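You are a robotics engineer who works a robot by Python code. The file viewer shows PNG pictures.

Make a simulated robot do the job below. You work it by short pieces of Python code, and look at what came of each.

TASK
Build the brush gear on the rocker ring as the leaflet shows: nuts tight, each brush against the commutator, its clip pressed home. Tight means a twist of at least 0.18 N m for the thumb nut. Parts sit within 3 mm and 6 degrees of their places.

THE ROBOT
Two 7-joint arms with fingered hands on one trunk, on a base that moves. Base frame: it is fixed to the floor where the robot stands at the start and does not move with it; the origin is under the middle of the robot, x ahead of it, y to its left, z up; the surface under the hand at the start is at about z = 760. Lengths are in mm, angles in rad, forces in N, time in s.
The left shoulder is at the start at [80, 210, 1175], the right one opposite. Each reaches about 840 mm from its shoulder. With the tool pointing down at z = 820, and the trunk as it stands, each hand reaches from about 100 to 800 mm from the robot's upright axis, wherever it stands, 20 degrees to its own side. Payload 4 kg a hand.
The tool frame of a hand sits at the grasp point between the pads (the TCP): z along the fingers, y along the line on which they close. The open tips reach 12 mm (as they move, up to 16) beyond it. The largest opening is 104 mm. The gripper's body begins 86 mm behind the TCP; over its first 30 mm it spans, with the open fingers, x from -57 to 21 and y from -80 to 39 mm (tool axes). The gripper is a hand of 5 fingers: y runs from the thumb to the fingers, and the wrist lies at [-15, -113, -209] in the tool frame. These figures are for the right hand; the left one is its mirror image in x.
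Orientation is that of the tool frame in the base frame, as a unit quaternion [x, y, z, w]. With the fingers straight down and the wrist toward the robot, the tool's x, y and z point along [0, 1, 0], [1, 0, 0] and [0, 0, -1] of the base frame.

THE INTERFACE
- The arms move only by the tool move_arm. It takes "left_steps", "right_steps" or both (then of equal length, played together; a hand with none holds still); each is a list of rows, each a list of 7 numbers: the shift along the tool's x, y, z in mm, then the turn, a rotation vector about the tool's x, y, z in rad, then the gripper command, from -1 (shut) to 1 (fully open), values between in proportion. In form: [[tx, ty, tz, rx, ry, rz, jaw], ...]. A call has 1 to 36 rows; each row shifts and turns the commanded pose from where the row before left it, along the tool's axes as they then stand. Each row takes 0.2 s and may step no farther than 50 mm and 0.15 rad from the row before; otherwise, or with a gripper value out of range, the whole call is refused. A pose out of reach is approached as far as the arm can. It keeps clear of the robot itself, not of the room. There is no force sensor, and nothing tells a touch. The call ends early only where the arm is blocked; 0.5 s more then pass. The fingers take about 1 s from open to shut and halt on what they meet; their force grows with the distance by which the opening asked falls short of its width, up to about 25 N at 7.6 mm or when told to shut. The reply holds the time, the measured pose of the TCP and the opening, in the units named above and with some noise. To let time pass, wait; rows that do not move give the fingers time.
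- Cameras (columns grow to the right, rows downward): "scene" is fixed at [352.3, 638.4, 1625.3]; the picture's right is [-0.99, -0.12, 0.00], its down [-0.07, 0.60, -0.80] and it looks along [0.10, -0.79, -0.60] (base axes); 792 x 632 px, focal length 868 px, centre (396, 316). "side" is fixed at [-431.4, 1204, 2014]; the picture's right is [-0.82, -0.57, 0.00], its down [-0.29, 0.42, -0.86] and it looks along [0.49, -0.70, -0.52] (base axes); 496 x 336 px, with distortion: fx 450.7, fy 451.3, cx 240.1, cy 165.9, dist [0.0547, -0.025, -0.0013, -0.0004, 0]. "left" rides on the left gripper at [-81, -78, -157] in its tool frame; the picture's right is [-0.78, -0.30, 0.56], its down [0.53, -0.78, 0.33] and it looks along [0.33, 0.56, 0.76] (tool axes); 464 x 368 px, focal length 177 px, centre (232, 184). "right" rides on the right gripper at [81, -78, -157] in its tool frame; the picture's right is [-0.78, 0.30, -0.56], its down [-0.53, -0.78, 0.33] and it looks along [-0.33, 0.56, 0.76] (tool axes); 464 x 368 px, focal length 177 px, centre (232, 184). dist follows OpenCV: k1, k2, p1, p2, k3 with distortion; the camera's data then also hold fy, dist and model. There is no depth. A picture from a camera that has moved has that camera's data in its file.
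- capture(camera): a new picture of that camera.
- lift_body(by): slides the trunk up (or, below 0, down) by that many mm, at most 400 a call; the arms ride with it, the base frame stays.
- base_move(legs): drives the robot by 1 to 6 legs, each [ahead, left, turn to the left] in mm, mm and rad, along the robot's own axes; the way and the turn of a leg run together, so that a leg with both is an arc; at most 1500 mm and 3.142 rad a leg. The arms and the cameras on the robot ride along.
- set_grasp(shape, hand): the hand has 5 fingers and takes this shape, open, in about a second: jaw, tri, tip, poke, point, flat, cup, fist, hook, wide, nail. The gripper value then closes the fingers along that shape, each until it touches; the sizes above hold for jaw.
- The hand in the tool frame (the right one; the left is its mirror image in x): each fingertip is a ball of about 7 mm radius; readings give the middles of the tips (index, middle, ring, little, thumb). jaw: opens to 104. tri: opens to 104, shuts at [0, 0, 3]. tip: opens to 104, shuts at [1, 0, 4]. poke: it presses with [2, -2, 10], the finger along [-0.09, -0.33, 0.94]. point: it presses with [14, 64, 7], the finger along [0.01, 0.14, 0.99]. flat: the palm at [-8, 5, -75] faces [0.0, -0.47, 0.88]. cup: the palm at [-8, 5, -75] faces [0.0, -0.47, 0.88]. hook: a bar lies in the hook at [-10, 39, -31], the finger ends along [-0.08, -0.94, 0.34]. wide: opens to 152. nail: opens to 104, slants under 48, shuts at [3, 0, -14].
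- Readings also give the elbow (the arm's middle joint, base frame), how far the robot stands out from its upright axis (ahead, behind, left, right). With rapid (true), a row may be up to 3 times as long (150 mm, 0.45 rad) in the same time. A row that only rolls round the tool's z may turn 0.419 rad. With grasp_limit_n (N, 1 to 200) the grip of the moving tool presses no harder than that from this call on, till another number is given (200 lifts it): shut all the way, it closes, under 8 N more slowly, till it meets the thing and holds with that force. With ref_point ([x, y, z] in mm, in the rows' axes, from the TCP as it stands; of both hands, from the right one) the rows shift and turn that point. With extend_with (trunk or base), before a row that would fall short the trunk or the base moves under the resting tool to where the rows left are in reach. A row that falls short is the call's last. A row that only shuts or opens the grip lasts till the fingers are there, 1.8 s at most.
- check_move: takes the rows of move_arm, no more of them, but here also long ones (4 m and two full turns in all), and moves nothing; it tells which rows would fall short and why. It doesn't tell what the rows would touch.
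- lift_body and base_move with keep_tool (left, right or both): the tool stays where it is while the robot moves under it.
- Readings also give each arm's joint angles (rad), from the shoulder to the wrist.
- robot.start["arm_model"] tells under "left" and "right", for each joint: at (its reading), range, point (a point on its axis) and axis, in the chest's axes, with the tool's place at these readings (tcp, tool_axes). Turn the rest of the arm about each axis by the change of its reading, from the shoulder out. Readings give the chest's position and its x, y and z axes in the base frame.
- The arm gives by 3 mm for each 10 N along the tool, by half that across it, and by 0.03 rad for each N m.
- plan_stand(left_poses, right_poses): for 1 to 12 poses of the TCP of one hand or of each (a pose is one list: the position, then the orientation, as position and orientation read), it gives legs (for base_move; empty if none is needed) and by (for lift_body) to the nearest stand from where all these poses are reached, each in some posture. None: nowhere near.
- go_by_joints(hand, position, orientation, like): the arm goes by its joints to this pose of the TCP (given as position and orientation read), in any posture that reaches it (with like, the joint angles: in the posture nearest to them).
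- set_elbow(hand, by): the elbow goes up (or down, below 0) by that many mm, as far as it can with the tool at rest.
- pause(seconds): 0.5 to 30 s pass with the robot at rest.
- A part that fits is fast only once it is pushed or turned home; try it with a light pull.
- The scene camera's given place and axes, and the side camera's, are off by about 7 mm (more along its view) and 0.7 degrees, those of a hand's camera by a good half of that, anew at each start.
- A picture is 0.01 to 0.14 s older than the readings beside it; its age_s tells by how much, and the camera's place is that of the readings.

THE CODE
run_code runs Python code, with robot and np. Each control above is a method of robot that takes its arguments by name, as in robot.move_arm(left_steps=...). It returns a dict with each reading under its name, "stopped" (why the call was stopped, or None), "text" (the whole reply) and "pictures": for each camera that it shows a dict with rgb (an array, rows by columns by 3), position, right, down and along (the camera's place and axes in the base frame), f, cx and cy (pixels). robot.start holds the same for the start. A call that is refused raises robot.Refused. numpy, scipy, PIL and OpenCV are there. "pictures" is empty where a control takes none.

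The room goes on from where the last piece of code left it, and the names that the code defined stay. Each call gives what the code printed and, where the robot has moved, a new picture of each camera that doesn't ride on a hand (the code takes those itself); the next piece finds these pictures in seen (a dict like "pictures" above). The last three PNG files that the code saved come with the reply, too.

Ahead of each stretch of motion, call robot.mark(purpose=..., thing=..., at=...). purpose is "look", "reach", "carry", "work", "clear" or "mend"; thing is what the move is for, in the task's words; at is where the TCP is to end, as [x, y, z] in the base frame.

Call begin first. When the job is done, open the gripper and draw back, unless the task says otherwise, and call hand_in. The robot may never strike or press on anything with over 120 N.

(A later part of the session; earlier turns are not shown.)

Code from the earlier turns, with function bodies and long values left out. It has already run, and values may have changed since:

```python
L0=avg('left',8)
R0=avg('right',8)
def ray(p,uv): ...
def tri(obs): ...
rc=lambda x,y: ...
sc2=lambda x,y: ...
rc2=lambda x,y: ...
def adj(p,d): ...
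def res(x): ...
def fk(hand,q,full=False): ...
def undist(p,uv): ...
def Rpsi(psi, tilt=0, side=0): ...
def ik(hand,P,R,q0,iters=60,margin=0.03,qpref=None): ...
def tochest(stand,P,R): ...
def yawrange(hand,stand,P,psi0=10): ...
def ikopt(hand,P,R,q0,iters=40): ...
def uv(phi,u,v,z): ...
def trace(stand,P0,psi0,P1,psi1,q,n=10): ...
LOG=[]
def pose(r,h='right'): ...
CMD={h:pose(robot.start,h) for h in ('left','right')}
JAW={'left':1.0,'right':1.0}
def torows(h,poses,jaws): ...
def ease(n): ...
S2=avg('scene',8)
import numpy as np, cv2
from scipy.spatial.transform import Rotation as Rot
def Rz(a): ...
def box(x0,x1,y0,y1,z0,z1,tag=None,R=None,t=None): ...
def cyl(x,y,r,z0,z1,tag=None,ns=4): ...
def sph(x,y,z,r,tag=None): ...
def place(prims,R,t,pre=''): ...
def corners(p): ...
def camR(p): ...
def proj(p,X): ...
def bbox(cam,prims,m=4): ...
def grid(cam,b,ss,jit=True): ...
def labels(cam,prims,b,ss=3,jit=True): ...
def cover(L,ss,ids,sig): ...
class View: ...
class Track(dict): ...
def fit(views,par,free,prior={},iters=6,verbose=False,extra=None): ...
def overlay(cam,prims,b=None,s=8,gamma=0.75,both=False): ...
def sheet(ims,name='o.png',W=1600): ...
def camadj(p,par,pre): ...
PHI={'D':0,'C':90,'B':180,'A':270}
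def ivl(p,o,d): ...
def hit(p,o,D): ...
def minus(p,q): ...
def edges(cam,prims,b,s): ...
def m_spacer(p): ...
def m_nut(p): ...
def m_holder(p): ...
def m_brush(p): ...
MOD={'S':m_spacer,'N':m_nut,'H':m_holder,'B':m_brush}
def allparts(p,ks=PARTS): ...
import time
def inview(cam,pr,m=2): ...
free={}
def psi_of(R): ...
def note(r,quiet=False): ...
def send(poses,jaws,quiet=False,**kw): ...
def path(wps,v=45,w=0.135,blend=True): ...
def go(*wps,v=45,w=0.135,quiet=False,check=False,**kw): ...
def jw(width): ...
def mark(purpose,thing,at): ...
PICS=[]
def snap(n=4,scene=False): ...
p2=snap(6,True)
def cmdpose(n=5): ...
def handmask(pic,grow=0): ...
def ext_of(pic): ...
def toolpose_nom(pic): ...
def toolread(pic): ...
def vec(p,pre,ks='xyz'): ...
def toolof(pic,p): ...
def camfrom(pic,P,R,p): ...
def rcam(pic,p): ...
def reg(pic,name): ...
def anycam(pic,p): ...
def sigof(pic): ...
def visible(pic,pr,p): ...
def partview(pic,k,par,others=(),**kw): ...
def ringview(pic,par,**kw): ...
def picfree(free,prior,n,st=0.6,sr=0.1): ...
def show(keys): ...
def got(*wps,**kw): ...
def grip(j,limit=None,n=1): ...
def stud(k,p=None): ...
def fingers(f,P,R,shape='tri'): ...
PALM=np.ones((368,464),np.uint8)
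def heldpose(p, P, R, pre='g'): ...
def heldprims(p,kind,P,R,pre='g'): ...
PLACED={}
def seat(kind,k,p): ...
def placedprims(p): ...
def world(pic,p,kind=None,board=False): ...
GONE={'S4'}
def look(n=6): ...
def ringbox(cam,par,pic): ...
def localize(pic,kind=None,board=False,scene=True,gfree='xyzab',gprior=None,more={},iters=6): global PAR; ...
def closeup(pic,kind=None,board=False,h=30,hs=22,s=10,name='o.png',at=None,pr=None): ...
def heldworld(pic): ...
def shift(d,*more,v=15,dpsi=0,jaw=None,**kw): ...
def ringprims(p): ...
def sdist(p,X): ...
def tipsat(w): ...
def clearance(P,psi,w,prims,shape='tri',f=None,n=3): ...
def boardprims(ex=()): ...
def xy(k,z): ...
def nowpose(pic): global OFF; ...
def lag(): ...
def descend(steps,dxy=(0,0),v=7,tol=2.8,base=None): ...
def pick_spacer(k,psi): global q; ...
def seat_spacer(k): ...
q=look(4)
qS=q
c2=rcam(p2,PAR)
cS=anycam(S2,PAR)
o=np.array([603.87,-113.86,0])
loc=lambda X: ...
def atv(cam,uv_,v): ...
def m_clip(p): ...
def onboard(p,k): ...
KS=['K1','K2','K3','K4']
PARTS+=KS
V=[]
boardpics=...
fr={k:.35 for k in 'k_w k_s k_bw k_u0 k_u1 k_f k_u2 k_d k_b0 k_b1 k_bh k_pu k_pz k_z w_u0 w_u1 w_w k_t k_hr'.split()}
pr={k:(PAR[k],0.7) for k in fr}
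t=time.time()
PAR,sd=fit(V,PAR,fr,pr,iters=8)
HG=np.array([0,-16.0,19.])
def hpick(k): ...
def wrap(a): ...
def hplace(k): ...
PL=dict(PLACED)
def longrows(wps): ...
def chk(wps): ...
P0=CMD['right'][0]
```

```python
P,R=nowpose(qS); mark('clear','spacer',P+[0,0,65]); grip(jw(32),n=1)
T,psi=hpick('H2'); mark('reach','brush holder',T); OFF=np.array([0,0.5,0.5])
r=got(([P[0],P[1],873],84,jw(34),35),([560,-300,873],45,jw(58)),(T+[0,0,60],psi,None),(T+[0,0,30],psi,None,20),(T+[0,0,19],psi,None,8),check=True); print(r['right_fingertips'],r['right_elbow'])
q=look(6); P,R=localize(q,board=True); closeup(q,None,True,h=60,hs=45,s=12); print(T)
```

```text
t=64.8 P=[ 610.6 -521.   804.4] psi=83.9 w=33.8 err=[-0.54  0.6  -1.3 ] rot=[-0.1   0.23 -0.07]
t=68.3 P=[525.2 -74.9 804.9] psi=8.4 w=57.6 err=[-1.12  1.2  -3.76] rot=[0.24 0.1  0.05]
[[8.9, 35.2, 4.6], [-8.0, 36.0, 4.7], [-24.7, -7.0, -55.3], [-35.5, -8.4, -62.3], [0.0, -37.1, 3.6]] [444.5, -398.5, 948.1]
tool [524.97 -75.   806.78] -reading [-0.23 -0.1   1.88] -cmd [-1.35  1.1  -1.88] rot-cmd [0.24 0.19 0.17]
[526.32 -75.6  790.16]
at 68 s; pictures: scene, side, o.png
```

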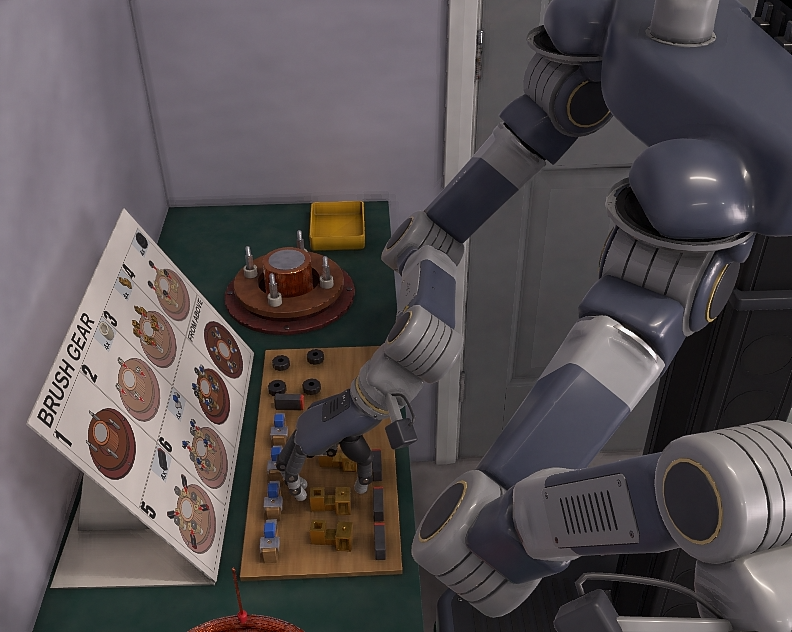

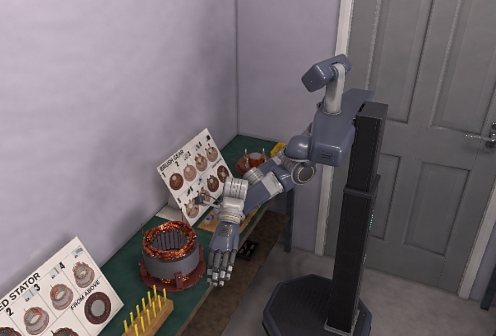

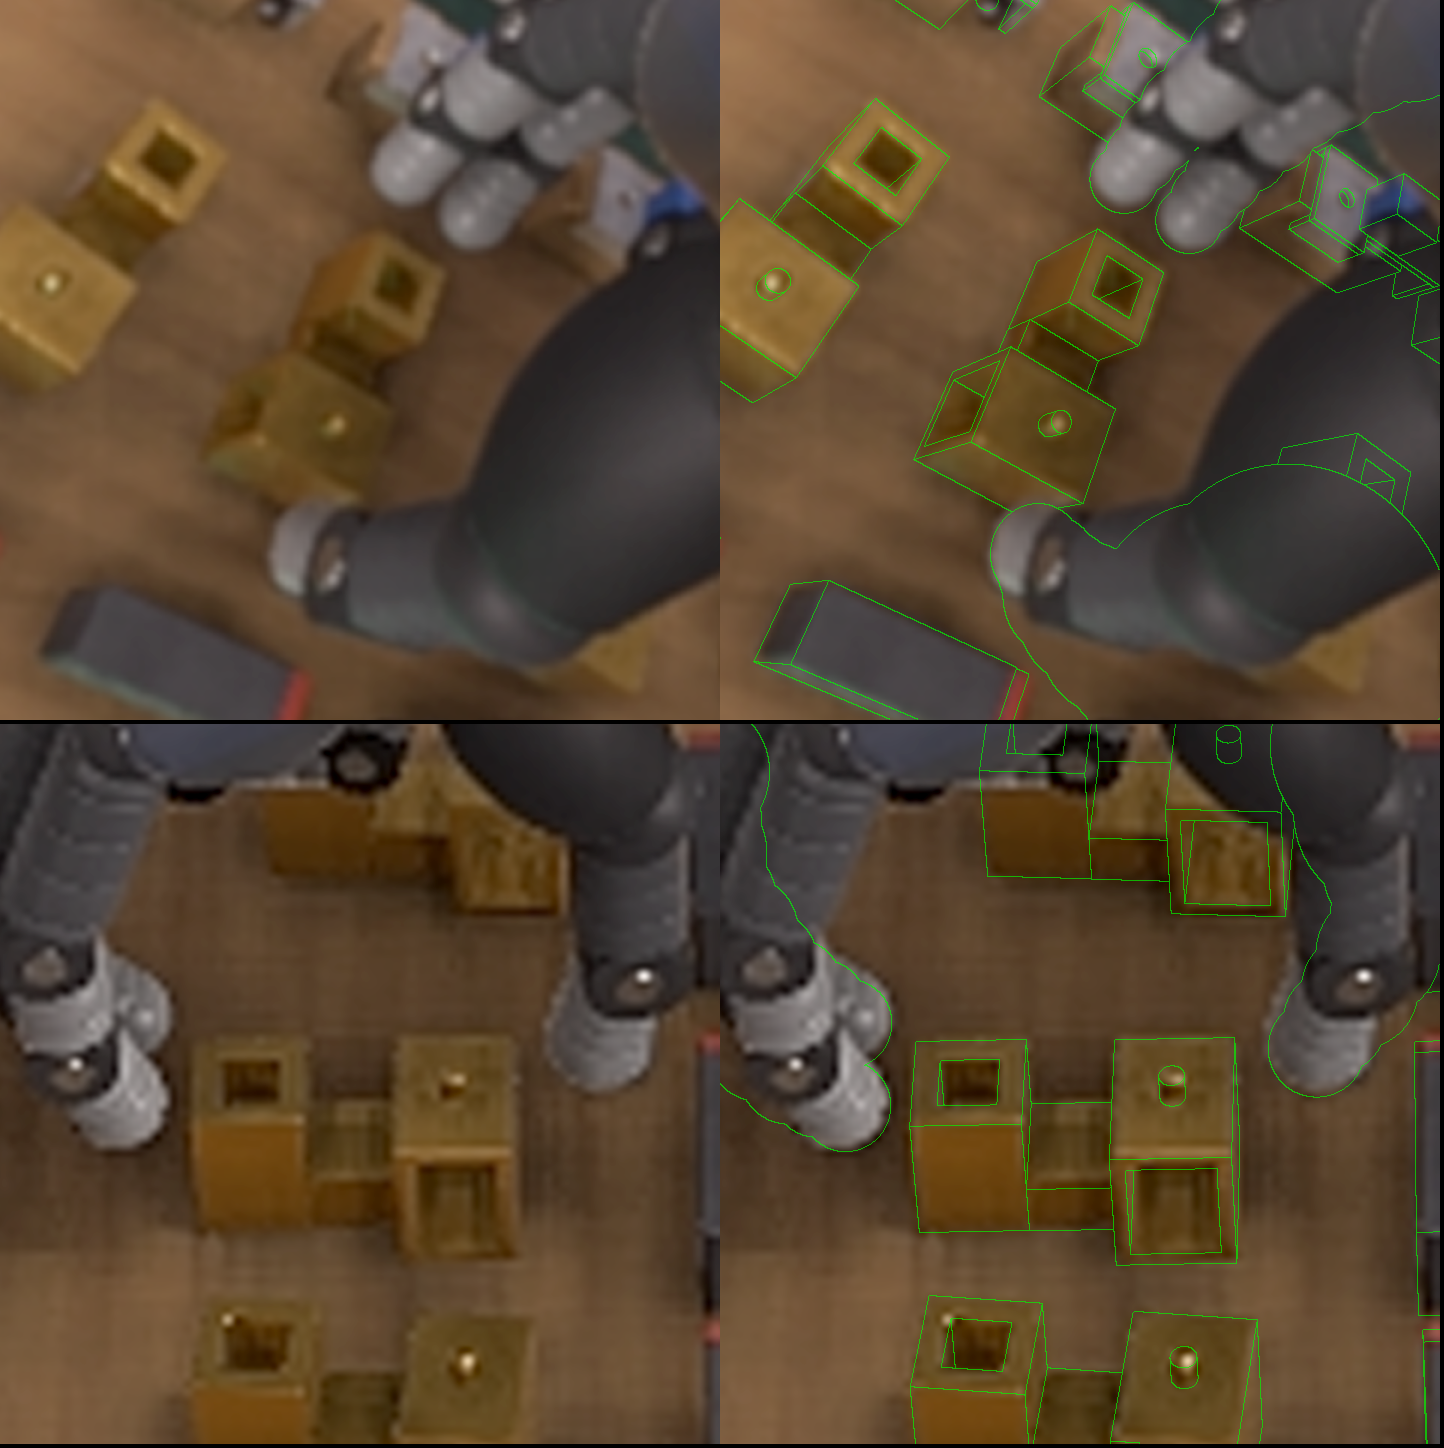

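```python
def fingers(f,P,R,shape='tri'):
    pr=[]
    for i in ((0,1) if shape=='tri' else (0,)):
        s_=np.clip((f[i][1]-12)/24,-0.3,1.3)
        for d0,d1,r in (((0,0),(0,0),6.6),((4,-4),(3,-5),7),((8,-8),(5.5,-10),7.6),((12,-14),(7.5,-16),8),((15,-21),(9,-23),8.6),((18,-28),(9.5,-30),9),((20,-36),(8,-38),9.5),((20,-46),(5,-48),10),((19,-56),(1,-58),11)):
            d=np.array(d0)*(1-s_)+np.array(d1)*s_; pr.append(sph(*(f[i]+[0,d[0],d[1]]),r,'f'))
    s_=np.clip((-f[4][1]-14)/23,-0.3,1.3)
    for d0,d1,r in (((0,0),(0,0),7.4),((-3,-6),(-1,-6),8),((-6,-13),(-2.5,-13),8.8),((-9,-21),(-3,-21),9.3),((-12,-30),(-2.5,-30),10),((-14,-40),(-1,-40),12),((-13,-52),(3,-52),15),((-12,-66),(7,-66),17)):
        d=np.array(d0)*(1-s_)+np.array(d1)*s_; pr.append(sph(*(f[4]+[0,d[0],d[1]]),r,'f'))
    return place(pr,R,P,'F')
def pv(pic,k,others=()):
    if 'T0' in pic:
        f=np.array(pic['reading']['right_fingertips']); sh=pic['reading']['right_shape']; F0=fingers(f,*toolof(pic,PAR),sh)
        return View(lambda p:(rcam(pic,p),allparts(p,[k]+list(others))+F0),PAR,.95,focus=[k],skip=['F'],mask=PALM)
    return partview(pic,k,PAR,others)
byname={x['name']:x for x in PICS if 'name' in x}
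qH=q; V=[]
for pic,ks in ((S2,['H1','H2','H3','H4','B1','B2','B3','B4','N2','N3','N4','S1','S2','S3','S4']),(qH,['H1','H2','B1','B2','K1']),(p2,['H4','B4','S1','S2','S3','S4','N2','N3']),(byname['q16'],['H3','H4','B3','B4','S1','S2','S3','N2']),(byname['q24'],['H1','H2','H3','B1','B2','B3','S1']),(byname['q20'],['H3','H4','B3','S1','S2'])):
    V+=[pv(pic,k) for k in ks if visible(pic,onboard(PAR,k),PAR)]
V+=[ringview(S2,PAR)]
fr={k:.35 for k in 'zbd h_s h_i h_w h_t h_hs h_b h_hb h_u0 h_u1 h_h h_pu h_ph b_l b_w b_r b_h'.split()}
for k in PARTS:
    if k[0] in 'HBSN' or k=='K1':
        fr[k+'_x']=.35;fr[k+'_y']=.35
        if k[0] in 'HB': fr[k+'_a']=1.
pr={k:(PAR[k],0.5) for k in fr}
for k in 'xyzabc': fr['S'+k]=free['S'+k]; pr['S'+k]=(PAR['S'+k],(0.4 if k in 'xyz' else 0.02))
for n in (qH['name'],'q3','q16','q24','q20'): picfree(fr,pr,n,.8,.12)
t=time.time();PAR,sd=fit(V,PAR,fr,pr,iters=6);print(len(V),time.time()-t); show(fr)
closeup(qH,None,True,h=60,hs=45,s=12)
for k in ('H1','H2','H3','H4'):
    T,psi=hpick(k); print(k,T,round(psi,1),clearance(T,psi,57,boardprims([k])))
```

```text
48 75.4192361831665
zbd=770.74 h_s=17.14 h_i=9.16 h_w=18.90 h_t=2.69 h_hs=24.76 h_b=8.68 h_hb=9.63 h_u0=-15.76 h_u1=8.01 h_h=24.69 h_pu=-3.77 h_ph=4.96 b_l=39.50 b_w=12.38 b_r=2.95 b_h=19.38 S1_x=511.66 S1_y=-218.38 S2_x=557.07 S2_y=-312.03 S3_x=501.69 S3_y=-308.26 S4_x=541.57 S4_y=-363.01 N1_x=642.64 N1_y=-276.37 N2_x=593.33 N2_y=-285.61 N3_x=649.87 N3_y=-332.79 N4_x=601.29 N4_y=-353.13 H1_x=530.74 H1_y=-23.32 H1_a=-87.24 H2_x=542.19 H2_y=-73.79 H2_a=-80.74 H3_x=545.33 H3_y=-148.78 H3_a=-84.78 H4_x=575.06 H4_y=-215.60 H4_a=-82.26 B1_x=456.05 B1_y=-20.83 B1_a=-80.01 B2_x=465.89 B2_y=-77.34 B2_a=-81.35 B3_x=477.45 B3_y=-142.96 B3_a=-79.84 B4_x=618.24 B4_y=-248.32 B4_a=-175.70 K1_x=583.10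 K1_y=6.64 Sx=-0.73 Sy=3.12 Sz=2.17 Sa=-0.14 Sb=-0.01 Sc=0.09 q28x=-0.20 q28y=-0.48 q28z=0.64 q28a=0.11 q28b=0.04 q28c=-0.07 q3x=-0.35 q3y=-0.73 q3z=-0.26 q3a=0.07 q3b=-0.06 q3c=0.03 q16x=-1.59 q16y=-0.70 q16z=1.08 q16a=-0.04 q16b=0.03 q16c=0.02 q24x=1.01 q24y=-0.09 q24z=0.05 q24a=-0.03 q24b=-0.00 q24c=-0.03 q20x=0.53 q20y=0.73 q20z=0.33 q20a=-0.13 q20b=0.00 q20c=-0.14
H1 [514.76 -24.09 789.74] 2.8 [(6.1, 'B1body'), (8.4, 'B1red'), (12.3, 'K1pl')]
H2 [526.4  -76.37 789.74] 9.3 [(8.4, 'B2body'), (9.2, 'K2pl'), (10.0, 'K2f0')]
H3 [ 529.4  -150.23  789.74] 5.2 [(-1.2, 'B3body'), (0.1, 'B3red'), (19.9, 'K3pl')]
H4 [ 559.2  -217.75  789.74] 7.7 [(3.8, 'K4blue'), (5.5, 'K4ww'), (6.1, 'K4st')]
at 68 s; pictures: o.png
```

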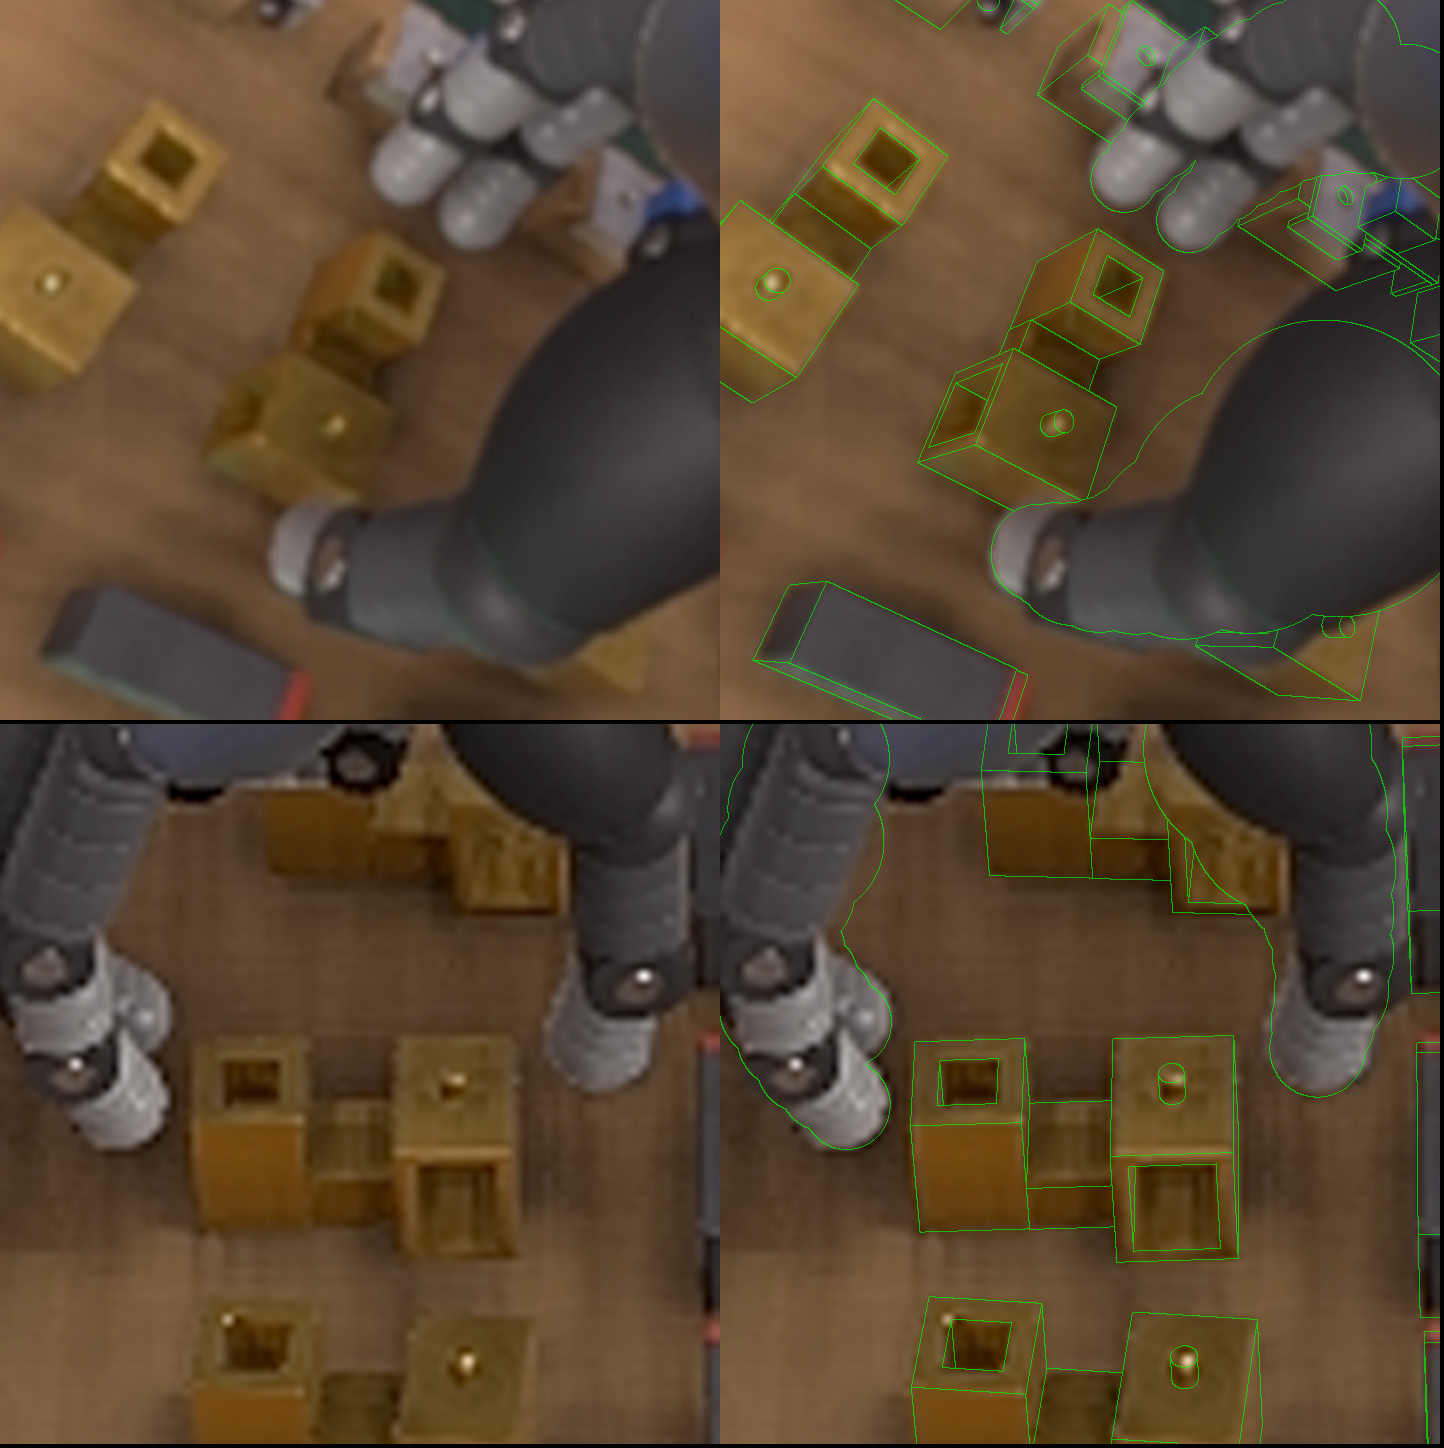

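```python
for k in ('K2','K3','K4'): PAR[k+'_y']-=0.7
def pick_holder(k,limit=12,dv=0,dz=0):
    global q
    P,R=nowpose(q); T,psi=hpick(k); T=T+Rpsi(psi)@[0,dv,0]+[0,0,dz]; dpsi=psi_of(R)-psi_of(q['cmd'][1])
    got(([T[0],T[1],P[2]-4],psi-dpsi,None,6),(T,psi-dpsi,None,7))
    r=grip(-1,limit); print(r['right_fingertips'])
    GONE.add(k); q=look(6); P,R=localize(q,board=True)
    t=R.T@(xy(k,PAR['zbd'])-P); PAR.update(gx=t[0],gy=t[1],gz=t[2],ga=0,gb=0,gc=PAR[k+'_a']-psi_of(R)); print('expected',t,PAR['gc'])
    return localize(q,'H',board=True,gfree='xyzabc',gprior=dict(z=0.6,a=1,b=1))
P,R=pick_holder('H2'); closeup(q,'H',True,h=45,hs=32,s=12)
```

```text
t=69.3 P=[526.7 -76.6 790.3] psi=9.0 w=57.6 err=[-1.23  0.42 -1.79] rot=[ 0.06  0.25 -0.21]
t=70.6 P=[526.8 -76.5 790.5] psi=9.0 w=42.3 err=[-1.13  0.52 -1.59] rot=[ 0.06  0.25 -0.21]
[[8.4, 26.6, 3.9], [-8.9, 30.4, 4.2], [-25.0, -7.6, -59.0], [-36.2, -8.3, -66.0], [1.2, -28.0, 3.8]]
tool [526.43 -76.28 790.18] -reading [-0.37  0.22 -0.32] -cmd [-1.5   0.74 -1.91] rot-cmd [ 0.1   0.11 -0.25]
expected [-0.04 15.99 19.42] -89.7122897624135
tool [526.41 -76.28 790.22] -reading [-0.39  0.22 -0.28] -cmd [-1.52  0.74 -1.87] rot-cmd [ 0.09  0.14 -0.26]
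held in tool [-1.3  17.4  19.13] [  0.08   0.87 -92.74] world [543.75 -74.82 771.05] up [ 1.01 -0.04] u-heading -83.8
at 71 s; pictures: scene, side, o.png
```

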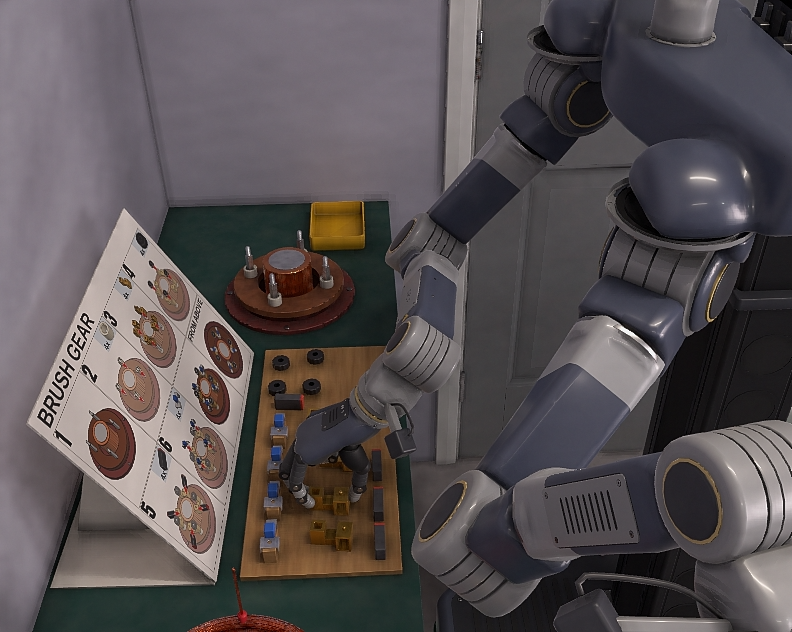

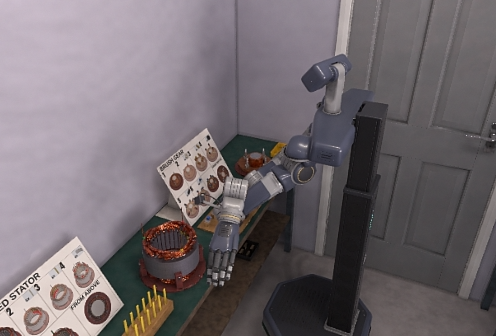

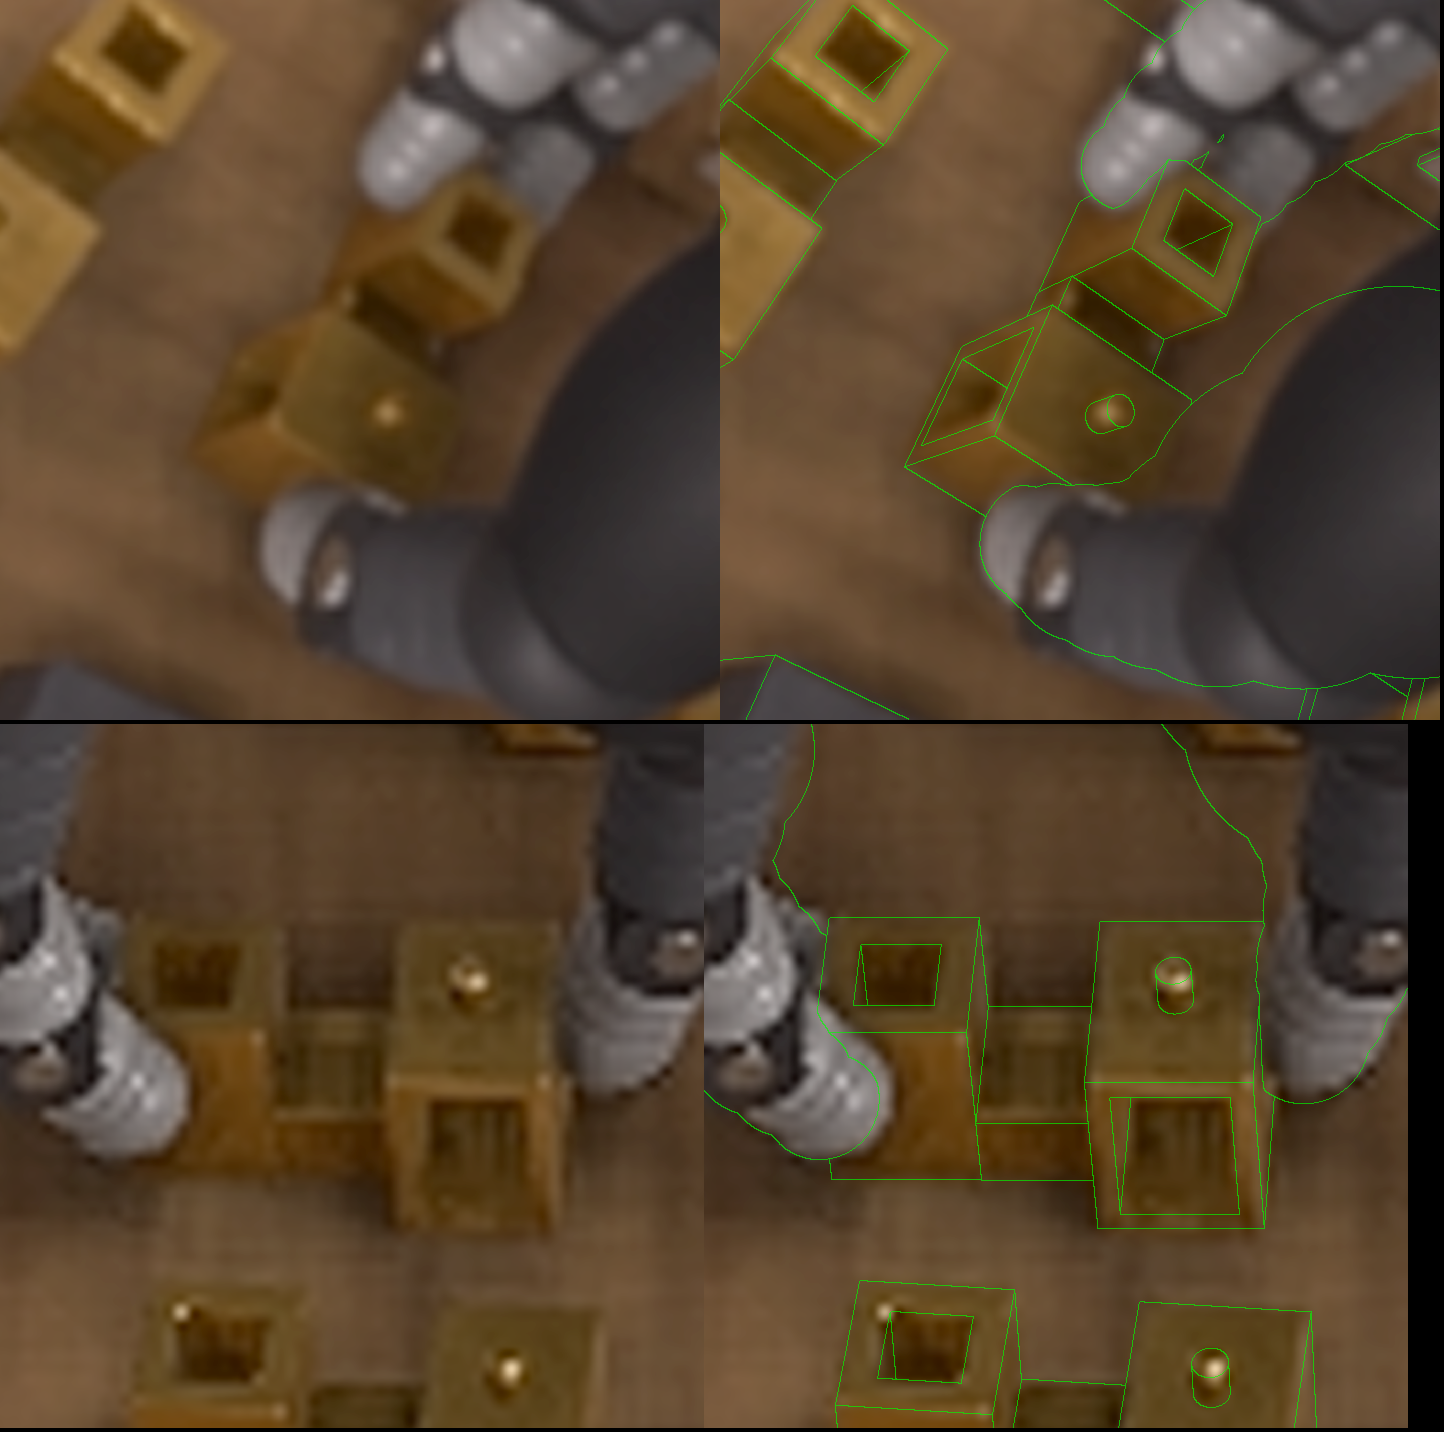

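```python
def tool_for(t,Rp,pre='g'):
    """tool pose that puts the held part at (t,Rp)"""
    t0,R0_=heldpose(PAR,np.zeros(3),np.eye(3),pre); R=Rp@R0_.T; return t-R@t0,R
def carry_holder(k,psi0):
    global q,OFF
    t,Rs=seat('H',k,PAR); g=dict(PAR); 
    psi=wrap(PAR['phi']+PHI[k]-PAR['gc']); Rt=Rpsi(psi); U=np.array([t[0],t[1],PAR['ztip']+4.5])-Rt@vec(PAR,'g')
    mark('carry','brush holder',t-Rt@vec(PAR,'g')); P,R=nowpose(q); OFF=np.array([0.3,0.8,-0.3])
    m=(P+U)/2; m[2]=892; m[0]=min(m[0],585)
    r=got((P+[0,0,10],psi0,None,12),(P+[0,0,55],psi0,None,28),(m,(psi0+psi)/2,None,42),(U+[0,0,16],psi,None,42),(U,psi,None,7),check=True); print(r['right_fingertips'],r['right_joint angles'])
    q=look(8)
carry_holder('B',9)
P,R=localize(q,'H',gfree='xyzabc'); print(stud('B'),wrap(PAR['phi']+180)); closeup(q,'H',h=45,hs=32,s=12)
```

```text
t=74.6 P=[ 659.1 -585.4  873.6] psi=-31.8 w=40.9 err=[-0.31  0.13 -0.92] rot=[ 0.16 -0.04  0.26]
[[8.6, 25.3, 4.0], [-8.8, 30.2, 4.6], [-24.0, -4.9, -65.9], [-37.4, -4.7, -70.4], [0.4, -29.7, 2.4]] [1.285, 0.599, -1.122, 1.888, 0.168, -1.602, 0.695]
tool [ 659.04 -584.3   874.34] -reading [-0.06  1.1   0.74] -cmd [-0.37  1.22 -0.18] rot-cmd [0.09 0.12 0.19]
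held in tool [-1.48 17.86 19.67] [  0.19  -0.4  -91.94] world [ 673.37 -594.97  854.63] up [-0.33 -0.04] u-heading -123.9
[ 673.76 -595.08    0.  ] -124.85141238658503
at 75 s; pictures: scene, side, o.png
```

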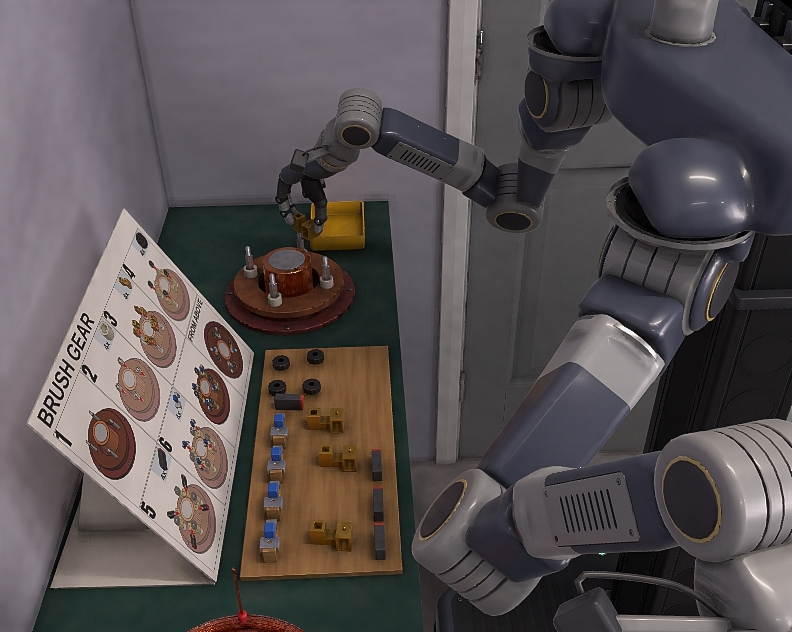

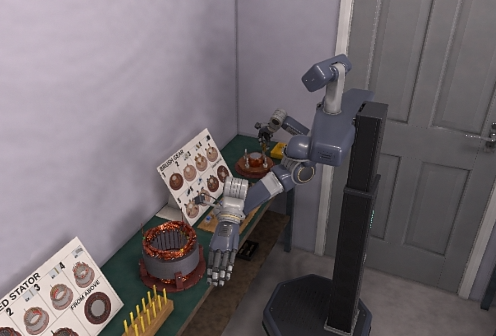

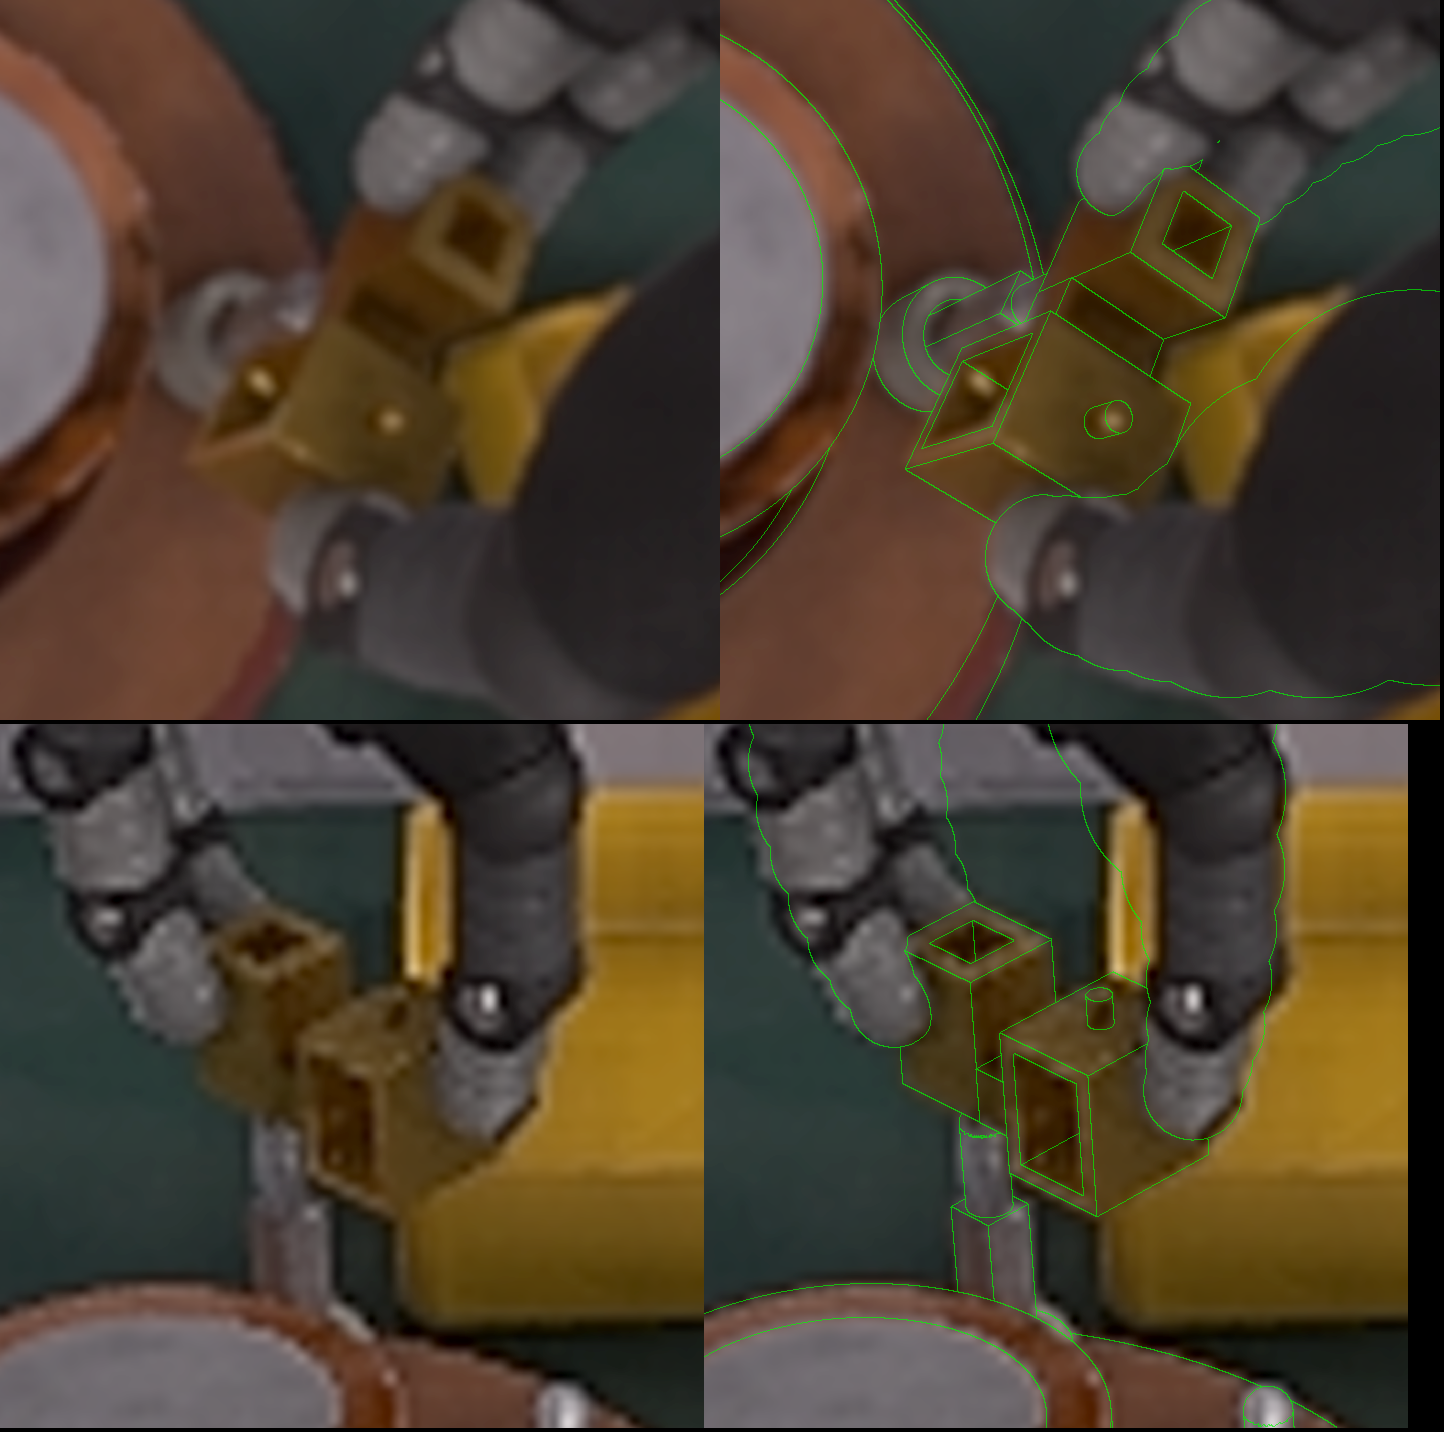

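```python
def aligned(pic,txy,heading,tilt=0.0,ref=(0,0,0)):
    """commanded pose that brings the held part's ref point over txy with that heading (same height)"""
    P,R=toolof(pic,PAR); t,Rp=heldpose(PAR,P,R); t=t+Rp@np.array(ref,float)
    h=np.degrees(np.arctan2(Rp[1,0],Rp[0,0])); Q=Rz(wrap(heading-h)) if heading is not None else np.eye(3)
    if tilt: Q=Q@Rot.from_rotvec(tilt*np.cross(Rp[:,2],[0,0,1])).as_matrix()
    Pn=np.array([txy[0],txy[1],t[2]])+Q@(P-t); Pc,Rc=CMD['right']
    return Pc+(Pn-P),Q@Rc,t[2]
def lower(Pn,Rn,dz,v=6,first=1.5):
    return go((Pn-[0,0,first],Rn,None,v),(Pn-[0,0,dz],Rn,None,v))
Pn,Rn,z=aligned(q,stud('B'),PAR['phi']+180); l0=lag()[2]
lower(Pn,Rn,z-843,v=5)
if lag()[2]-l0<2.5:
    shift([0,0,-16],v=5); print(LOG[-1]['right_fingertips'])
q=look(6); P,R=localize(q,'H',gfree='xyzabc',gprior=dict(z=4)); closeup(q,'H',h=45,hs=32,s=12)
```

```text
t=75.5 P=[ 658.7 -585.7  863.2] psi=-33.0 w=40.9 err=[-1.28 -0.31  0.31] rot=[0.1  0.05 0.08]
t=76.6 P=[ 659.8 -585.3  848.1] psi=-32.9 w=41.3 err=[-0.18  0.09  1.21] rot=[-0.15 -0.21  0.18]
[[8.6, 25.3, 4.0], [-9.4, 30.8, 4.0], [-24.4, -3.6, -66.7], [-37.4, -4.7, -70.4], [-1.4, -26.7, 2.7]]
tool [ 659.3  -584.46  847.05] -reading [-0.5   0.84 -1.05] -cmd [-0.68  0.93  0.15] rot-cmd [-0.05 -0.03  0.02]
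held in tool [-1.67 17.49 19.02] [  0.05   0.   -91.95] world [ 673.05 -595.42  828.04] up [-0.06  0.01] u-heading -125.0
at 77 s; pictures: scene, side, o.png
```

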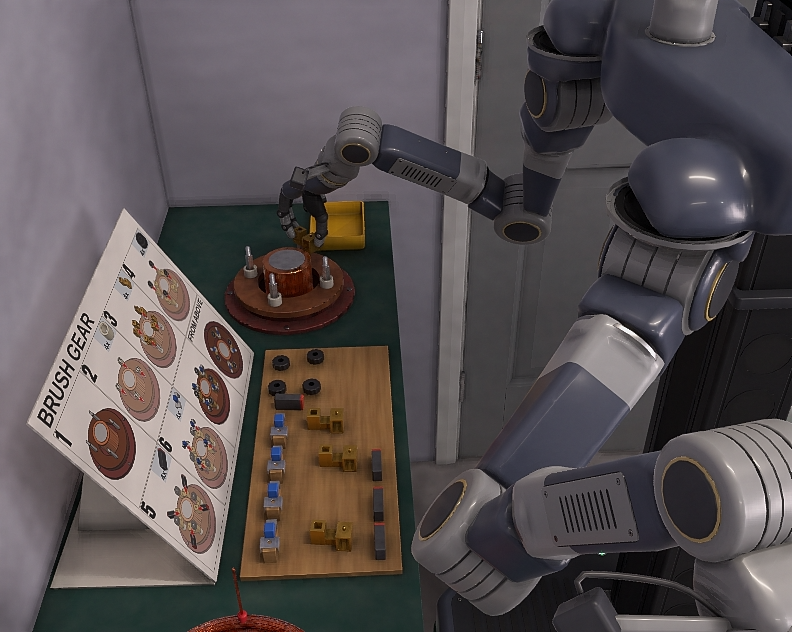

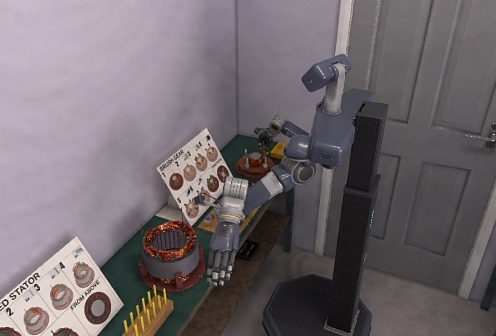

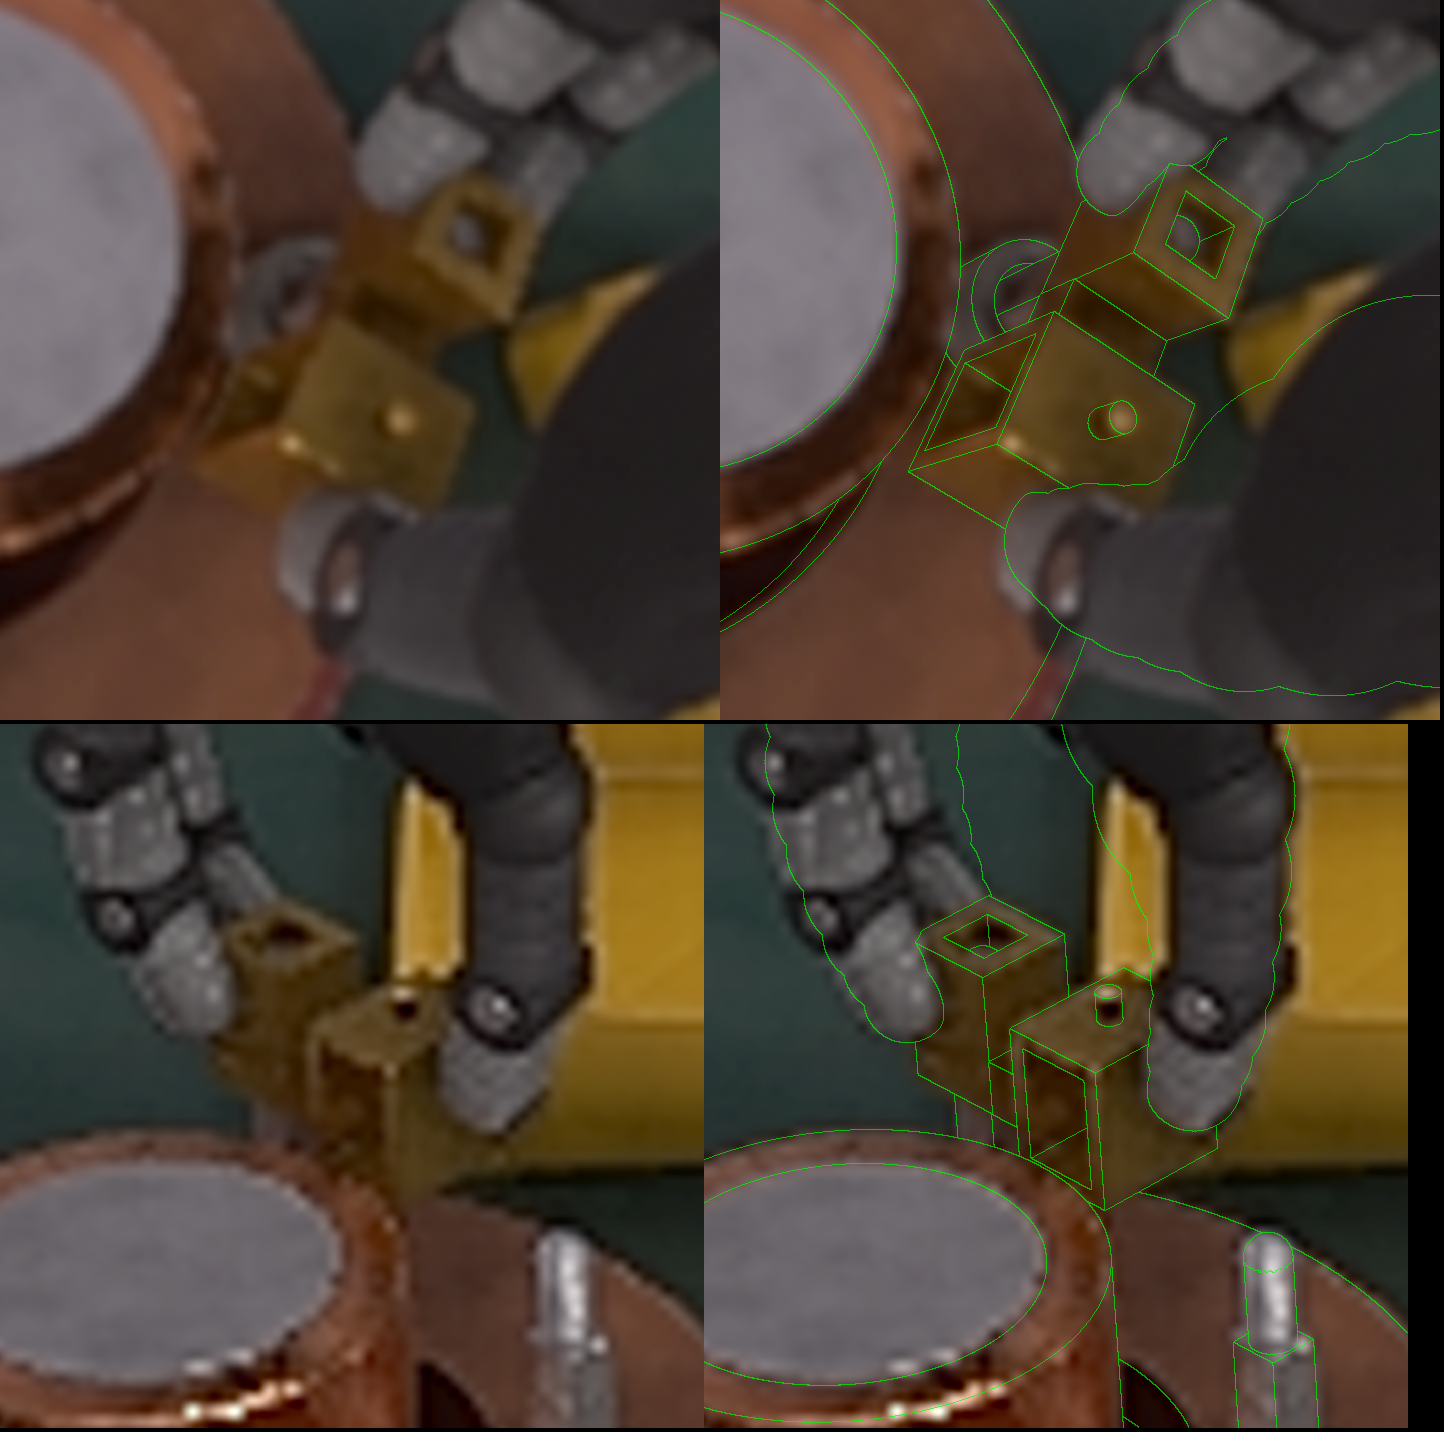

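```python
ok=descend([11,12],(0.4,0.2),v=6); print(ok,LOG[-1]['right_fingertips'])
q=look(6); P,R=localize(q,'H',gfree='xyzabc',gprior=dict(z=4)); closeup(q,'H',h=45,hs=32,s=12); print(seat('H','B',PAR)[0])
```

```text
t=77.3 P=[ 661.6 -585.1  834.9] psi=-32.9 w=41.2 err=[ 1.22  0.09 -0.99] rot=[-0.2  -0.11  0.18]
t=78.1 P=[ 659.  -585.2  827.4] psi=-32.9 w=41.3 err=[-1.38 -0.01  3.51] rot=[-0.24 -0.52  0.23]
True [[8.6, 25.3, 4.0], [-7.2, 31.0, 4.1], [-24.4, -3.6, -66.7], [-37.4, -4.7, -70.4], [-1.4, -26.7, 2.7]]
tool [ 659.12 -584.16  826.97] -reading [ 0.12  1.04 -0.43] -cmd [-1.26  1.03  3.08] rot-cmd [-0.19 -0.38  0.06]
held in tool [-1.34 17.43 18.17] [  0.12   0.08 -92.6 ] world [ 673.12 -594.85  808.93] up [-0.38  0.05] u-heading -125.6
[ 673.76 -595.08  807.26]
at 78 s; pictures: scene, side, o.png
```

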